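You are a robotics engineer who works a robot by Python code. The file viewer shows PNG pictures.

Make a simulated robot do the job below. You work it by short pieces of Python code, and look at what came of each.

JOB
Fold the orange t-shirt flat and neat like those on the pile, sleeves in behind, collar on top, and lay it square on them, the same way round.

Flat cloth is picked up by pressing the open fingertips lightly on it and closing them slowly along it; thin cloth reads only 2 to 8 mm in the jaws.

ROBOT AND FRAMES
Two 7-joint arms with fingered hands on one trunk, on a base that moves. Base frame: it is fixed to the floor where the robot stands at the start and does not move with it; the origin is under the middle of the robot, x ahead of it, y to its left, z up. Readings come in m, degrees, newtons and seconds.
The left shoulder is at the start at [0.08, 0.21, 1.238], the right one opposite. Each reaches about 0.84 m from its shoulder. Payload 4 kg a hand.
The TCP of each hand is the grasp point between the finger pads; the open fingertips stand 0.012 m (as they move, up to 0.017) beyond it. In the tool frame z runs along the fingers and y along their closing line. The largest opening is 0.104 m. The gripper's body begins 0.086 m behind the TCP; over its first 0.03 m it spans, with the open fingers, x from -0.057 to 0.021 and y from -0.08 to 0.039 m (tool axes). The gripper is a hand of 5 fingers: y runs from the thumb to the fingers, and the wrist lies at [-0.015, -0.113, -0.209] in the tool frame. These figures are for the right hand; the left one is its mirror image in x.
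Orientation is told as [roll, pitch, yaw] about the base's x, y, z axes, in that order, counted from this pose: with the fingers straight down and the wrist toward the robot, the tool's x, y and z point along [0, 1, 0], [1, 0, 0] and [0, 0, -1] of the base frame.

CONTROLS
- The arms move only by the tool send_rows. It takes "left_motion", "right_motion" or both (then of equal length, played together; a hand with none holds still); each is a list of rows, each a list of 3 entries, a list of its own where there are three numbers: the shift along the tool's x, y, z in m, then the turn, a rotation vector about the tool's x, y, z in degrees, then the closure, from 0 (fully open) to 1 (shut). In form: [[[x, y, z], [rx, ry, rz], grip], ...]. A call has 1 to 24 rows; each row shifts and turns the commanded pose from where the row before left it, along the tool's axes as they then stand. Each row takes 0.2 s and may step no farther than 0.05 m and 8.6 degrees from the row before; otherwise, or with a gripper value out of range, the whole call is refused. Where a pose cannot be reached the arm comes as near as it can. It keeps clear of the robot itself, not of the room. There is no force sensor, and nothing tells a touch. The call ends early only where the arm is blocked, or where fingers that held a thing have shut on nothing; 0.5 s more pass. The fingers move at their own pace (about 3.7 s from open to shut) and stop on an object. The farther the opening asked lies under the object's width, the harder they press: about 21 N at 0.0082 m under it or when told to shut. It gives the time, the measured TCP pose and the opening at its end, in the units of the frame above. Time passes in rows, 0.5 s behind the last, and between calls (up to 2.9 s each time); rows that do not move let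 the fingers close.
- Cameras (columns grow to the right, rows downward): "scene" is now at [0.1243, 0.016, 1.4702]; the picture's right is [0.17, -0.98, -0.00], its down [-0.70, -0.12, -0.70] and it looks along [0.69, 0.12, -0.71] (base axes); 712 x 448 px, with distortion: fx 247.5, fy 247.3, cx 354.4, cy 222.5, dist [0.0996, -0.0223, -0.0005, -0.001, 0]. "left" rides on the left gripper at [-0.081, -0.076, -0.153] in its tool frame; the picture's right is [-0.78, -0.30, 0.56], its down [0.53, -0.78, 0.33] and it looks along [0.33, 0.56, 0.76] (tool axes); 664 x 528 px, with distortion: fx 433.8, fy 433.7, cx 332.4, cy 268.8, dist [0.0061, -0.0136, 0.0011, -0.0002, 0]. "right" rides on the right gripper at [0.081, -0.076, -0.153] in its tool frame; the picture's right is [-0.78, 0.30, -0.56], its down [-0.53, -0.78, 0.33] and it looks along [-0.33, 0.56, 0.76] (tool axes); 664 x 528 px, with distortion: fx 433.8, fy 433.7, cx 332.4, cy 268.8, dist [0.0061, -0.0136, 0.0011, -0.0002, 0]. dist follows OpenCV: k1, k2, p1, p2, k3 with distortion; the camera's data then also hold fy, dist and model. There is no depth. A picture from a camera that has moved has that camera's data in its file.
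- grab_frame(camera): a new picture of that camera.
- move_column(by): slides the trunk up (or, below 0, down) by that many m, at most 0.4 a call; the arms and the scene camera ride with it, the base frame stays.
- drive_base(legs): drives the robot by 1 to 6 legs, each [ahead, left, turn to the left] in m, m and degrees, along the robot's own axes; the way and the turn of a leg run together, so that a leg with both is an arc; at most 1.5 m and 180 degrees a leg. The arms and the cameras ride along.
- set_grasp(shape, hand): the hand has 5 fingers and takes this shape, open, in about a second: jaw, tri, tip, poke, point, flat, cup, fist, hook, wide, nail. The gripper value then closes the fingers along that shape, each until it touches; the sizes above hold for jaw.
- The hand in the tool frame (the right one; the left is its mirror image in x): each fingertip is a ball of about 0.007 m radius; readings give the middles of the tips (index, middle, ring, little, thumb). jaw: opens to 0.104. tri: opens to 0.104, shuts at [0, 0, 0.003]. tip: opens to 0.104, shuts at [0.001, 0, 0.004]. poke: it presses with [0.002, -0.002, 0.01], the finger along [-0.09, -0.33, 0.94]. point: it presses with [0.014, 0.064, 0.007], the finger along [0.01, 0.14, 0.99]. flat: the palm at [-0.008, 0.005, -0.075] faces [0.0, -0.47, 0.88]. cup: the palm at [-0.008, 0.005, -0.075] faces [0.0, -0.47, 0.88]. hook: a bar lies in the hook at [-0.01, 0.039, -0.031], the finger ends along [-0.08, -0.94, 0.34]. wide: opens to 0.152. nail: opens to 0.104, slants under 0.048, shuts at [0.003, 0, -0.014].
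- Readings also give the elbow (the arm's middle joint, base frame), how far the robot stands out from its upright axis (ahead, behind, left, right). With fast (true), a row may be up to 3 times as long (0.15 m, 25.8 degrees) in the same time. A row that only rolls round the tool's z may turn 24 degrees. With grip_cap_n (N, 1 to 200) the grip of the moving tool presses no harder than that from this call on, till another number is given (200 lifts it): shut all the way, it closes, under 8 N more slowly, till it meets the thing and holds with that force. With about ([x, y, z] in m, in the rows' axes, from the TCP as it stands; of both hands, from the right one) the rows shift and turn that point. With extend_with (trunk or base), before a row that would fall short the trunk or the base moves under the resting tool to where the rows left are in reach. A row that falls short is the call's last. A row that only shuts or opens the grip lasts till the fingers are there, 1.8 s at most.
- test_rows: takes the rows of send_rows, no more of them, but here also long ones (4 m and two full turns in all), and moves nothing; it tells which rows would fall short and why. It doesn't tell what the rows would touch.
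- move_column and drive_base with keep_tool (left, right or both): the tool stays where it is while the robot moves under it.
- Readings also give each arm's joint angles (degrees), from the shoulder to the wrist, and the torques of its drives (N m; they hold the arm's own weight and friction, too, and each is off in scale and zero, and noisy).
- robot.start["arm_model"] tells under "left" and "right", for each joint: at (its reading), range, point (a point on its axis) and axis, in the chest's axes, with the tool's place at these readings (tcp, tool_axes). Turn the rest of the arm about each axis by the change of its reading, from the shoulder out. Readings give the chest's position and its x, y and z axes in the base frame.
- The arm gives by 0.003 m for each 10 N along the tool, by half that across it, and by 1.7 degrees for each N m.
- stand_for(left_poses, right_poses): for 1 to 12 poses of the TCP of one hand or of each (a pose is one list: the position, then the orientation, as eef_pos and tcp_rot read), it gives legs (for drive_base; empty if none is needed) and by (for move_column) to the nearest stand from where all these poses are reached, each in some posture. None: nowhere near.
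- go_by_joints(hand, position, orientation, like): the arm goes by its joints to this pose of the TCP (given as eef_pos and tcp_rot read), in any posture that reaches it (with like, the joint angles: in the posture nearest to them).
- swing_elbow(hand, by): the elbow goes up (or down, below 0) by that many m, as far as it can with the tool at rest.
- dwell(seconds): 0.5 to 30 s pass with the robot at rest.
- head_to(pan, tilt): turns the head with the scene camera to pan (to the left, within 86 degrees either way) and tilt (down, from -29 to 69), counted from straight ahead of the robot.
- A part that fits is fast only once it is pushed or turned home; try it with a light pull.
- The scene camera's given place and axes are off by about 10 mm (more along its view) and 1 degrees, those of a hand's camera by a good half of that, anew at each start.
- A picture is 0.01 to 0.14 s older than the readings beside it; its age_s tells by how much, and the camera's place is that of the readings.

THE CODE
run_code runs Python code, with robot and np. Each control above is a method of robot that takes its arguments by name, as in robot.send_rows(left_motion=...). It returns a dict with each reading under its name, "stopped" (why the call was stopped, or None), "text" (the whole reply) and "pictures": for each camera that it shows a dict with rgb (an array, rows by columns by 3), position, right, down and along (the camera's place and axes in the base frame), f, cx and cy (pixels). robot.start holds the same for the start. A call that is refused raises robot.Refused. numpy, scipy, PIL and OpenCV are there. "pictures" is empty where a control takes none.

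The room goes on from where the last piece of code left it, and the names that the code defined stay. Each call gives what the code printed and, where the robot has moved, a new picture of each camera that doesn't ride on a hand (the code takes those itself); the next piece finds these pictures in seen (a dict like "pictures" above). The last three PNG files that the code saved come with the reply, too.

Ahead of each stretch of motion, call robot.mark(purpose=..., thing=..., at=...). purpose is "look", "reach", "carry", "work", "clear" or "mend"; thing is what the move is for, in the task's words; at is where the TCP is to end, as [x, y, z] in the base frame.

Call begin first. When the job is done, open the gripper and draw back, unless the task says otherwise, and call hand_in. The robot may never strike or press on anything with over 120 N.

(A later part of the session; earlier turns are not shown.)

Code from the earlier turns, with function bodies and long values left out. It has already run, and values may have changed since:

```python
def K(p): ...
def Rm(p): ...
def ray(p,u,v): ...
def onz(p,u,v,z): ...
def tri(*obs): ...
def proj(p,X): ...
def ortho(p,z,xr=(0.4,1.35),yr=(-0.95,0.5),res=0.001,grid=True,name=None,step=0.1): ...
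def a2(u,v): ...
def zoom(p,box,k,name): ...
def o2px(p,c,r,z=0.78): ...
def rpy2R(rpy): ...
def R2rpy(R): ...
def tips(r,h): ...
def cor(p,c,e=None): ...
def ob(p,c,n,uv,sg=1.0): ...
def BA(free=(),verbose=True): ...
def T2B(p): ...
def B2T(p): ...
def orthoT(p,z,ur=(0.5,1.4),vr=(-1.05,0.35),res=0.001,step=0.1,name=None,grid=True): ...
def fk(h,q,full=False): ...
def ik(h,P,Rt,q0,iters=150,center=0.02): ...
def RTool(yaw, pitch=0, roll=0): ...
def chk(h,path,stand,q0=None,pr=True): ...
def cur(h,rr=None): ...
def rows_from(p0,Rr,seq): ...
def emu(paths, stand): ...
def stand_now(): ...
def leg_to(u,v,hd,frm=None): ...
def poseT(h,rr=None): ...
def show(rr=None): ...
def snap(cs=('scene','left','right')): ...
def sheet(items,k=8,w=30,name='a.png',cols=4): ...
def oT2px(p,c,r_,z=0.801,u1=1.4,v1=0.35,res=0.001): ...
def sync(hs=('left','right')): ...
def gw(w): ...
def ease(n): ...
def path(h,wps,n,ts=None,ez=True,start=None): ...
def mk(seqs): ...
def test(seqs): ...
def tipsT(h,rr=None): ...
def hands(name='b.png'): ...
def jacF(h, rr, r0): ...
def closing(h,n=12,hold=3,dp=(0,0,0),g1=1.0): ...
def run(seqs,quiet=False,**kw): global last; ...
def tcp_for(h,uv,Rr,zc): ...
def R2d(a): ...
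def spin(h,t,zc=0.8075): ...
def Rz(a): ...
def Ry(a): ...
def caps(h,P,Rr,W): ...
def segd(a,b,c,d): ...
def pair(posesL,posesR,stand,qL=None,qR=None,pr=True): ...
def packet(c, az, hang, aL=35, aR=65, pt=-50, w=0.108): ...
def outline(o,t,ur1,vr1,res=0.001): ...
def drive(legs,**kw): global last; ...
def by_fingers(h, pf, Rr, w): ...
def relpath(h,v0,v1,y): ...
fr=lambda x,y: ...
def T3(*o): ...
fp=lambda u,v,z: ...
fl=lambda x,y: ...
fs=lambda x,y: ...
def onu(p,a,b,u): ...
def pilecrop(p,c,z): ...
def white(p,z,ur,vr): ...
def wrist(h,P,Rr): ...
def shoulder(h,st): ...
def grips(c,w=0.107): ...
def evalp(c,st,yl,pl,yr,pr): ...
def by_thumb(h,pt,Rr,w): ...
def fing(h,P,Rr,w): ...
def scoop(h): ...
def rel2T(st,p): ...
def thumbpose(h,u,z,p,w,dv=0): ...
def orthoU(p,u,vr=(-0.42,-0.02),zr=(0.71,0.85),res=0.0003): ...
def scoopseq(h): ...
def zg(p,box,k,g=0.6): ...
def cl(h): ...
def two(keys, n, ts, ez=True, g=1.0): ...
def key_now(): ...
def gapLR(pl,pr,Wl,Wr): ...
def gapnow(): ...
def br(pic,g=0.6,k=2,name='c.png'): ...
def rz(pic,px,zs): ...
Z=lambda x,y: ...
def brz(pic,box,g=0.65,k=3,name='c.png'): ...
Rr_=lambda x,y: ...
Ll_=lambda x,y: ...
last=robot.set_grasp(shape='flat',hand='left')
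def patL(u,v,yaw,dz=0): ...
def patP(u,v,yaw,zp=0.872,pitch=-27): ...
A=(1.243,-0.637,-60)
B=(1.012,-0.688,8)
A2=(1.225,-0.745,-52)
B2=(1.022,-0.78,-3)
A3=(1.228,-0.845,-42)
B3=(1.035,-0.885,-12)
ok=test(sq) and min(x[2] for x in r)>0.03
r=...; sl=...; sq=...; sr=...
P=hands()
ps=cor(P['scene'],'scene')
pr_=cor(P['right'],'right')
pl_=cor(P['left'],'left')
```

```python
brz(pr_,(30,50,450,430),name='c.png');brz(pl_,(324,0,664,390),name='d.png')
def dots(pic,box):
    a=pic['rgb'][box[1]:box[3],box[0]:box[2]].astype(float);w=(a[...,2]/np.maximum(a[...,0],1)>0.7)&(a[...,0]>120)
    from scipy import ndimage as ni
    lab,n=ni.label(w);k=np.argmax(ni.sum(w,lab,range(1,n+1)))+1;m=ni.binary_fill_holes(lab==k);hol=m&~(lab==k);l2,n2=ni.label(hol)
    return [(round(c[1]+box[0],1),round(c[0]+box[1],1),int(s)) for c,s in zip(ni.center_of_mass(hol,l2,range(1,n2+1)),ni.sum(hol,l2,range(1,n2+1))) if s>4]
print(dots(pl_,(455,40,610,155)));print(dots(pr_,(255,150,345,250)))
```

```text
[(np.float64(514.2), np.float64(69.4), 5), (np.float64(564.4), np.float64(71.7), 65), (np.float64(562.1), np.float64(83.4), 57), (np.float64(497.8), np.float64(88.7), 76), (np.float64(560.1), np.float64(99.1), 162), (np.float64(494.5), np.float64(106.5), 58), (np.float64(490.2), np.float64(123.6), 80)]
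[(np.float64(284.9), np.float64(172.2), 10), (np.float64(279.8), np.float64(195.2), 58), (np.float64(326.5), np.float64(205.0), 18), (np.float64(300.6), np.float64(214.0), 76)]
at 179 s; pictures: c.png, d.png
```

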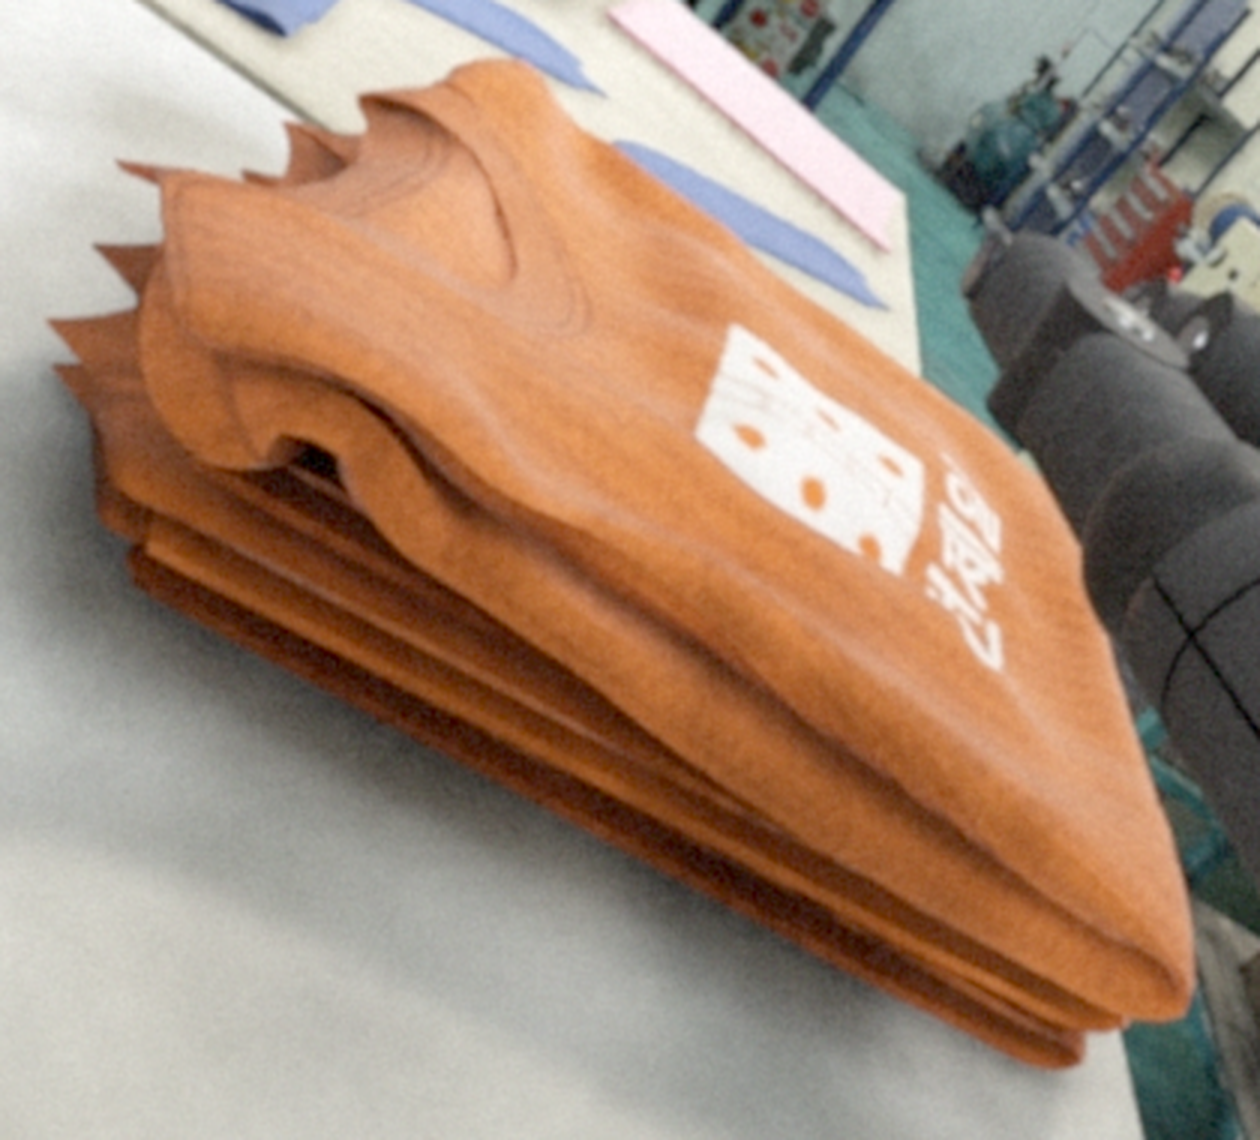

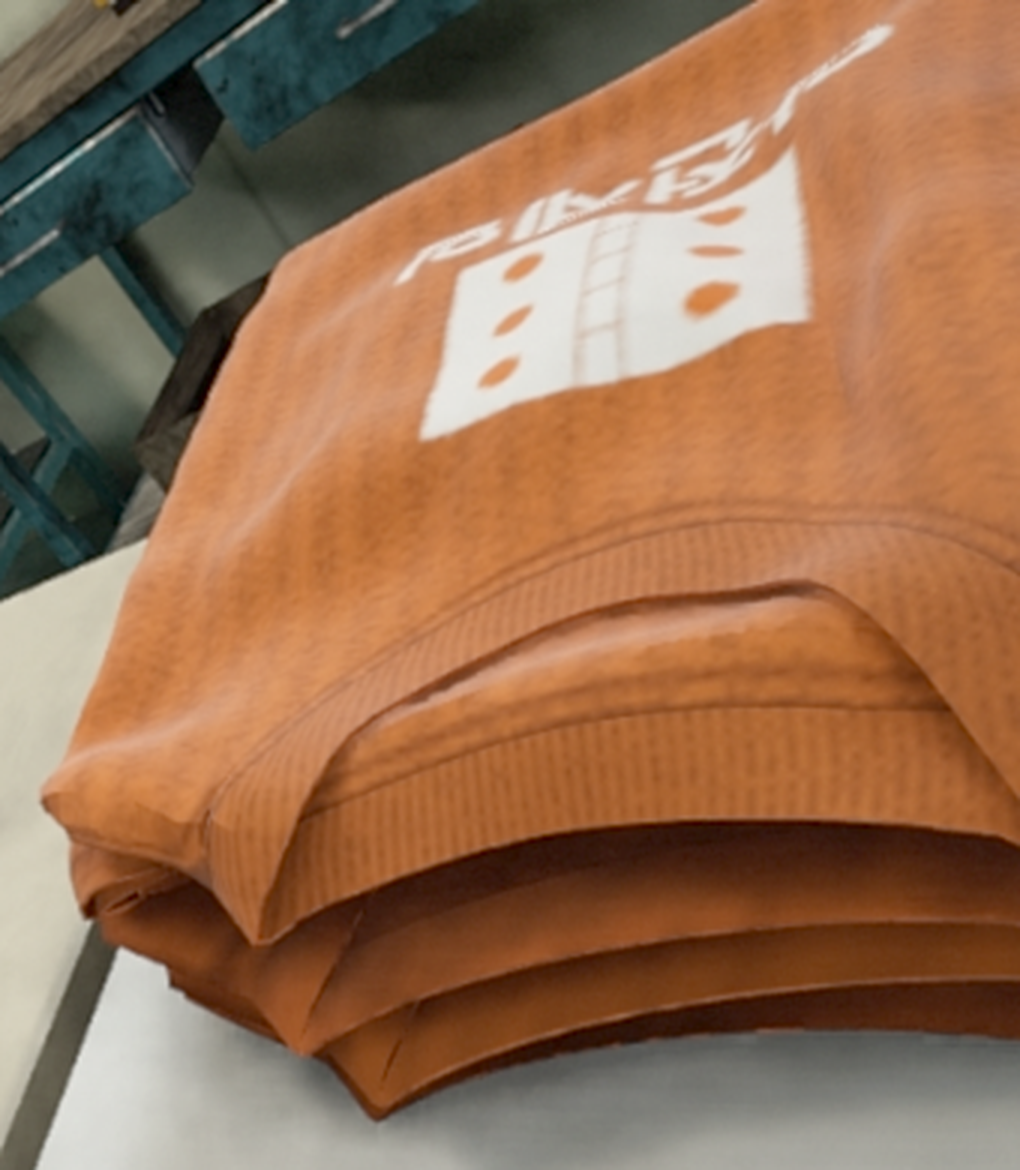

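```python
Rr_=lambda x,y:(30+x/3-0.5,50+y/3-0.5);Ll_=lambda x,y:(324+x/3-0.5,y/3-0.5)
for nm,o in [('logo far-collar',[(ps,*Z(450,310)),(pr_,*Rr_(735,323)),(pl_,*Ll_(420,440))]),('logo near-collar',[(ps,*Z(540,460)),(pr_,*Rr_(697,437)),(pl_,*Ll_(808,320))]),
 ('logo far-fold',[(ps,*Z(643,248)),(pr_,*Rr_(922,460)),(pl_,*Ll_(460,270))]),('logo near-fold',[(ps,*Z(733,385)),(pr_,*Rr_(902,575)),(pl_,*Ll_(795,145))]),
 ('dot near mid',[(ps,*Z(622,386)),(pr_,*Rr_(812,493)),(pl_,*Ll_(715,250))]),('dot far mid',[(ps,*Z(567,308)),(pr_,*Rr_(828,420)),(pl_,*Ll_(512,320))]),
 ('far shoulder',[(ps,*Z(125,272)),(pl_,*Ll_(45,795))]),('far collar tip',[(ps,*Z(92,432)),(pl_,*Ll_(260,943))]),('near collar tip',[(ps,*Z(178,675)),(pr_,*Rr_(120,162))]),('near shoulder',[(ps,*Z(360,748)),(pr_,*Rr_(205,348))]),
 ('fold far',[(ps,*Z(735,100)),(pl_,*Ll_(283,255))]),('collar ridge',[(ps,*Z(165,405)),(pl_,*Ll_(355,730))]),('kink',[(ps,*Z(462,725)),(pr_,*Rr_(305,437))])]:
    print(nm,T3(*o))
print('fold near',rz(pr_,Rr_(1190,985),(0.86,0.865,0.87)),'pile near fold',rz(pr_,Rr_(1120,1025),(0.82,0.83,0.84)))
print(tipsT('left').round(3),tipsT('right').round(3))
```

```text
logo far-collar (array([ 1.204, -0.75 ,  0.888]), [0.0004, 0.0003, 0.0002])
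logo near-collar (array([ 1.116, -0.752,  0.877]), [0.0025, 0.0023, 0.0008])
logo far-fold (array([ 1.208, -0.835,  0.888]), [0.0007, 0.0007, 0.0006])
logo near-fold (array([ 1.119, -0.832,  0.879]), [0.0033, 0.0027, 0.001])
dot near mid (array([ 1.137, -0.795,  0.879]), [0.0003, 0.0008, 0.001])
dot far mid (array([ 1.186, -0.793,  0.886]), [0.0007, 0.0007, 0.0009])
far shoulder (array([ 1.284, -0.642,  0.893]), [0.0008, 0.0008])
far collar tip (array([ 1.227, -0.608,  0.864]), [0.0005, 0.0005])
near collar tip (array([ 1.078, -0.604,  0.865]), [0.0004, 0.0004])
near shoulder (array([ 1.013, -0.649,  0.87 ]), [0.0027, 0.0027])
fold far (array([ 1.295, -0.921,  0.891]), [0.001, 0.001])
collar ridge (array([ 1.191, -0.634,  0.894]), [0.0007, 0.0007])
kink (array([ 0.998, -0.678,  0.876]), [0.0004, 0.0004])
fold near [[1.035, -0.956, 0.86], [1.026, -0.948, 0.865], [1.018, -0.941, 0.87]] pile near fold [[1.058, -0.971, 0.82], [1.043, -0.958, 0.83], [1.028, -0.945, 0.84]]
[[ 1.218 -0.601  1.013]
 [ 1.244 -0.6    1.012]
 [ 1.257 -0.581  1.013]
 [ 1.265 -0.549  1.015]
 [ 1.171 -0.577  1.016]] [[ 0.961 -0.777  0.999]
 [ 0.972 -0.801  1.   ]
 [ 0.961 -0.822  1.   ]
 [ 0.936 -0.845  1.   ]
 [ 0.917 -0.749  0.999]]
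at 179 s; pictures: none, as the robot has not moved
```

```python
robot.mark(purpose="clear",thing="folded orange t-shirt",at=[float(x) for x in T2B([0.80,-0.86,0.99])])
sl=path('left',[(np.array([1.08,-0.42,1.02]),RTool(-52,-25),0.0)],8);sr=path('right',[(np.array([0.80,-0.86,0.99]),RTool(-12,-28),0.0)],8)
sq={'left':sl,'right':sr}
if test(sq): run(sq)
last=robot.set_grasp(shape='jaw',hand='right');last=robot.set_grasp(shape='jaw',hand='left');show()
P=hands();ps=cor(P['scene'],'scene')
brz(ps,(235,160,385,275),g=0.8,k=8,name='c.png')
orthoT(ps,0.88,ur=(0.9,1.42),vr=(-1.05,-0.5),res=0.0006,step=0.05,name='a.png')
```

```text
left_motion 8 max step 0.0298 1.4
right_motion 8 max step 0.0225 2.13
every row is in reach

t 181.3 stopped None stand [  0.426  -0.515 -38.2     1.147]
left [ 1.0802 -0.4189  1.0194] [  0.  -25.4 -52.1] w 0.0 q [49.6, 46.3, 14.8, 93.5, 51.9, -107.1, -44.7] tau [0.24, 13.4, 0.49, 3.85, 0.56, 0.79, 0.07] elb [ 0.82 -0.37  0.93]
right [ 0.7993 -0.8591  0.9896] [ -0.1 -28.3 -11.9] w 0.0 q [33.7, 40.4, -60.3, 120.3, 20.0, -71.6, 23.2] tau [-0.83, 9.84, 2.41, 2.92, -0.67, 0.78, 0.07] elb [ 0.4  -0.91  0.91]
left meas-cmd mm [ 0.2  1.1 -0.6] deg [-0.3 -0.2 -0.1] w 0.0
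right meas-cmd mm [-0.7  0.9 -0.4] deg [-0.1 -0.3  0.1] w 0.0
t 183.1 stopped None stand [  0.426  -0.515 -38.2     1.147]
left [ 1.0805 -0.4191  1.0191] [  0.  -25.4 -52.1] w 0.099 q [49.6, 46.3, 14.8, 93.4, 51.9, -107.2, -44.8] tau [0.52, 12.94, 0.62, 4.13, 0.47, 0.69, 0.07] elb [ 0.82 -0.37  0.93]
right [ 0.7989 -0.8592  0.9898] [ -0.1 -28.1 -12.3] w 0.1021 q [33.4, 40.5, -60.2, 120.4, 19.6, -72.2, 23.6] tau [-0.48, 9.64, 2.98, 2.66, -0.54, 0.75, 0.03] elb [ 0.4  -0.91  0.91]
at 183 s; pictures: scene, b.png, c.png, a.png
```

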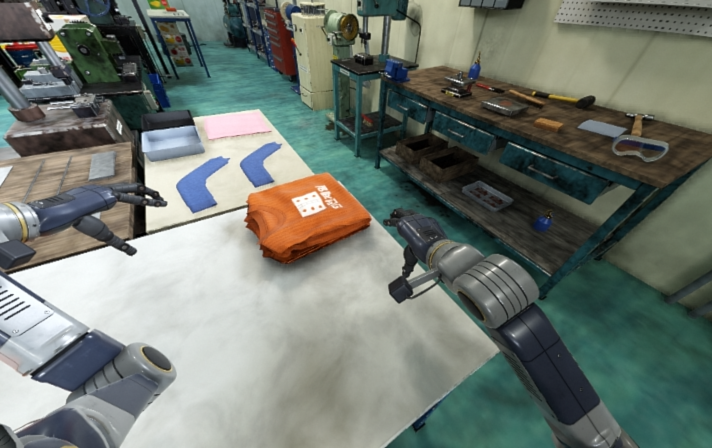

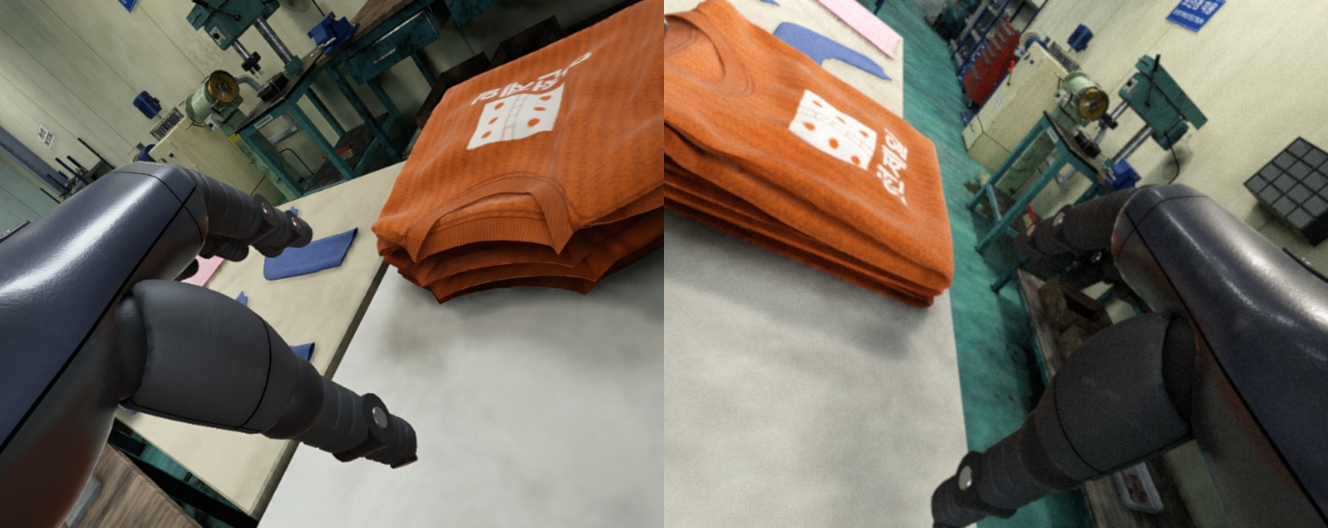

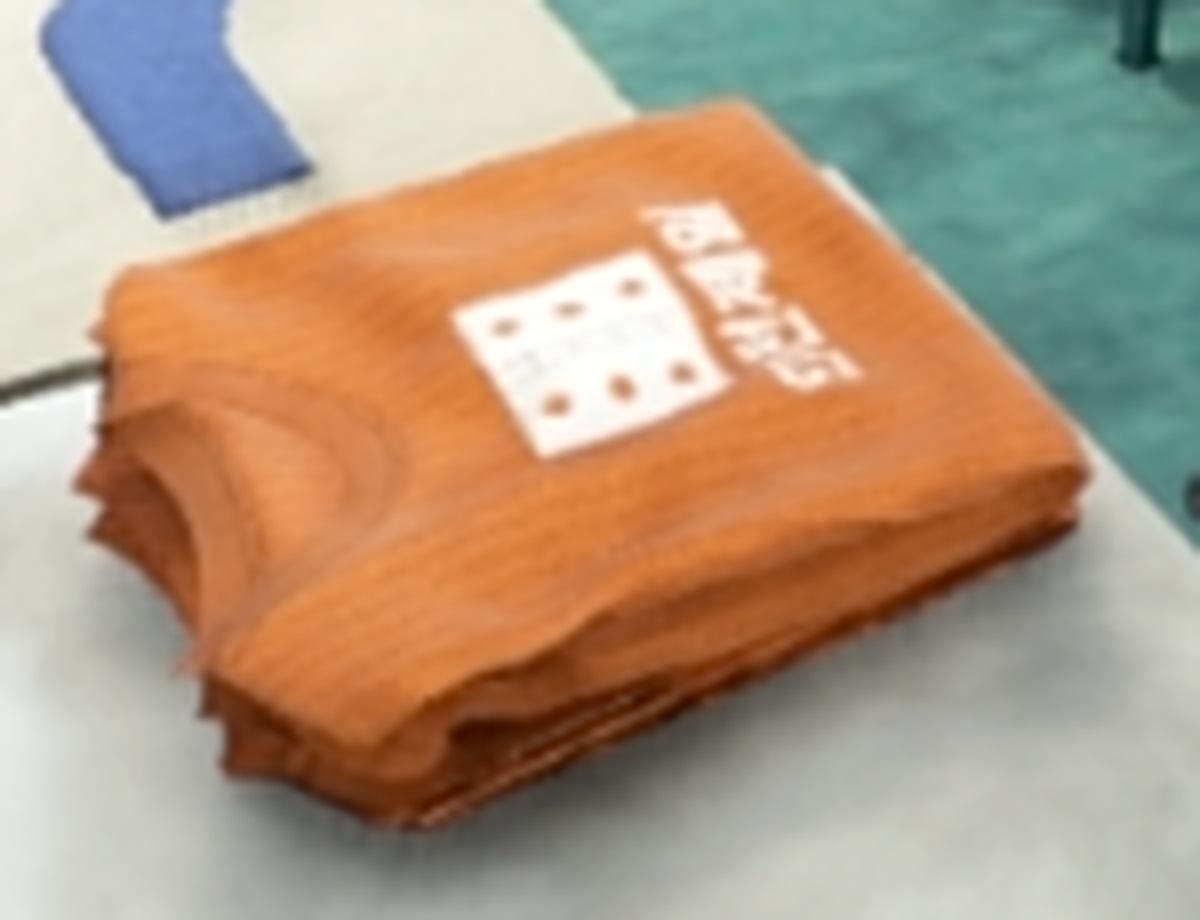

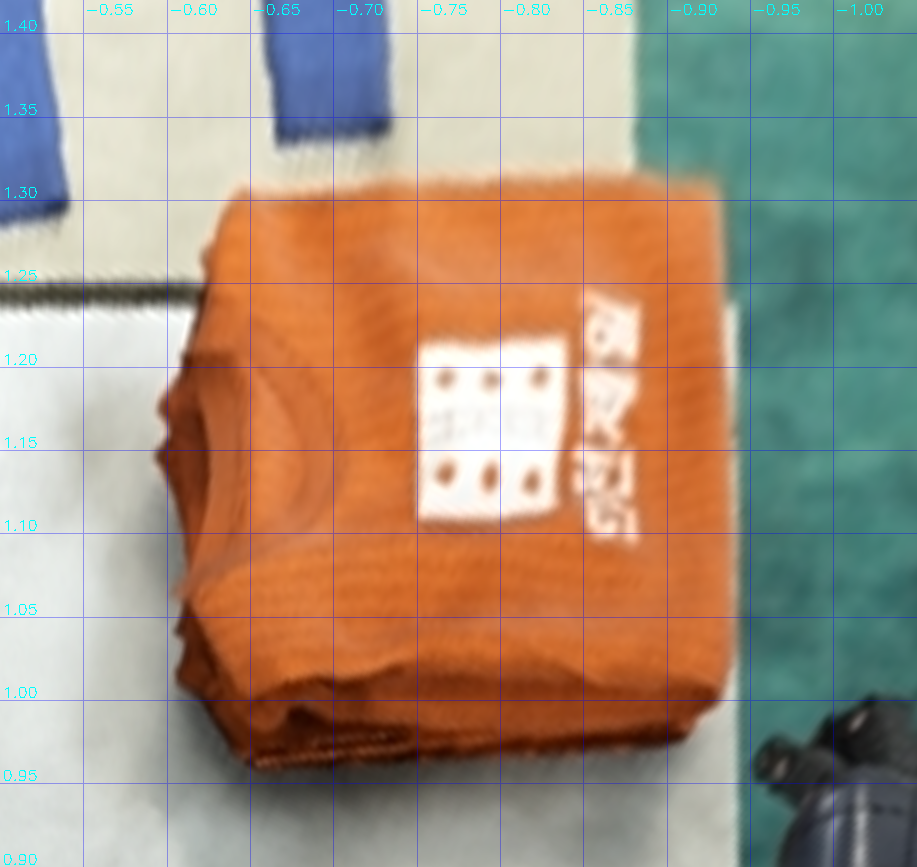

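Request:
hand_in()

```text
Handed in.
```

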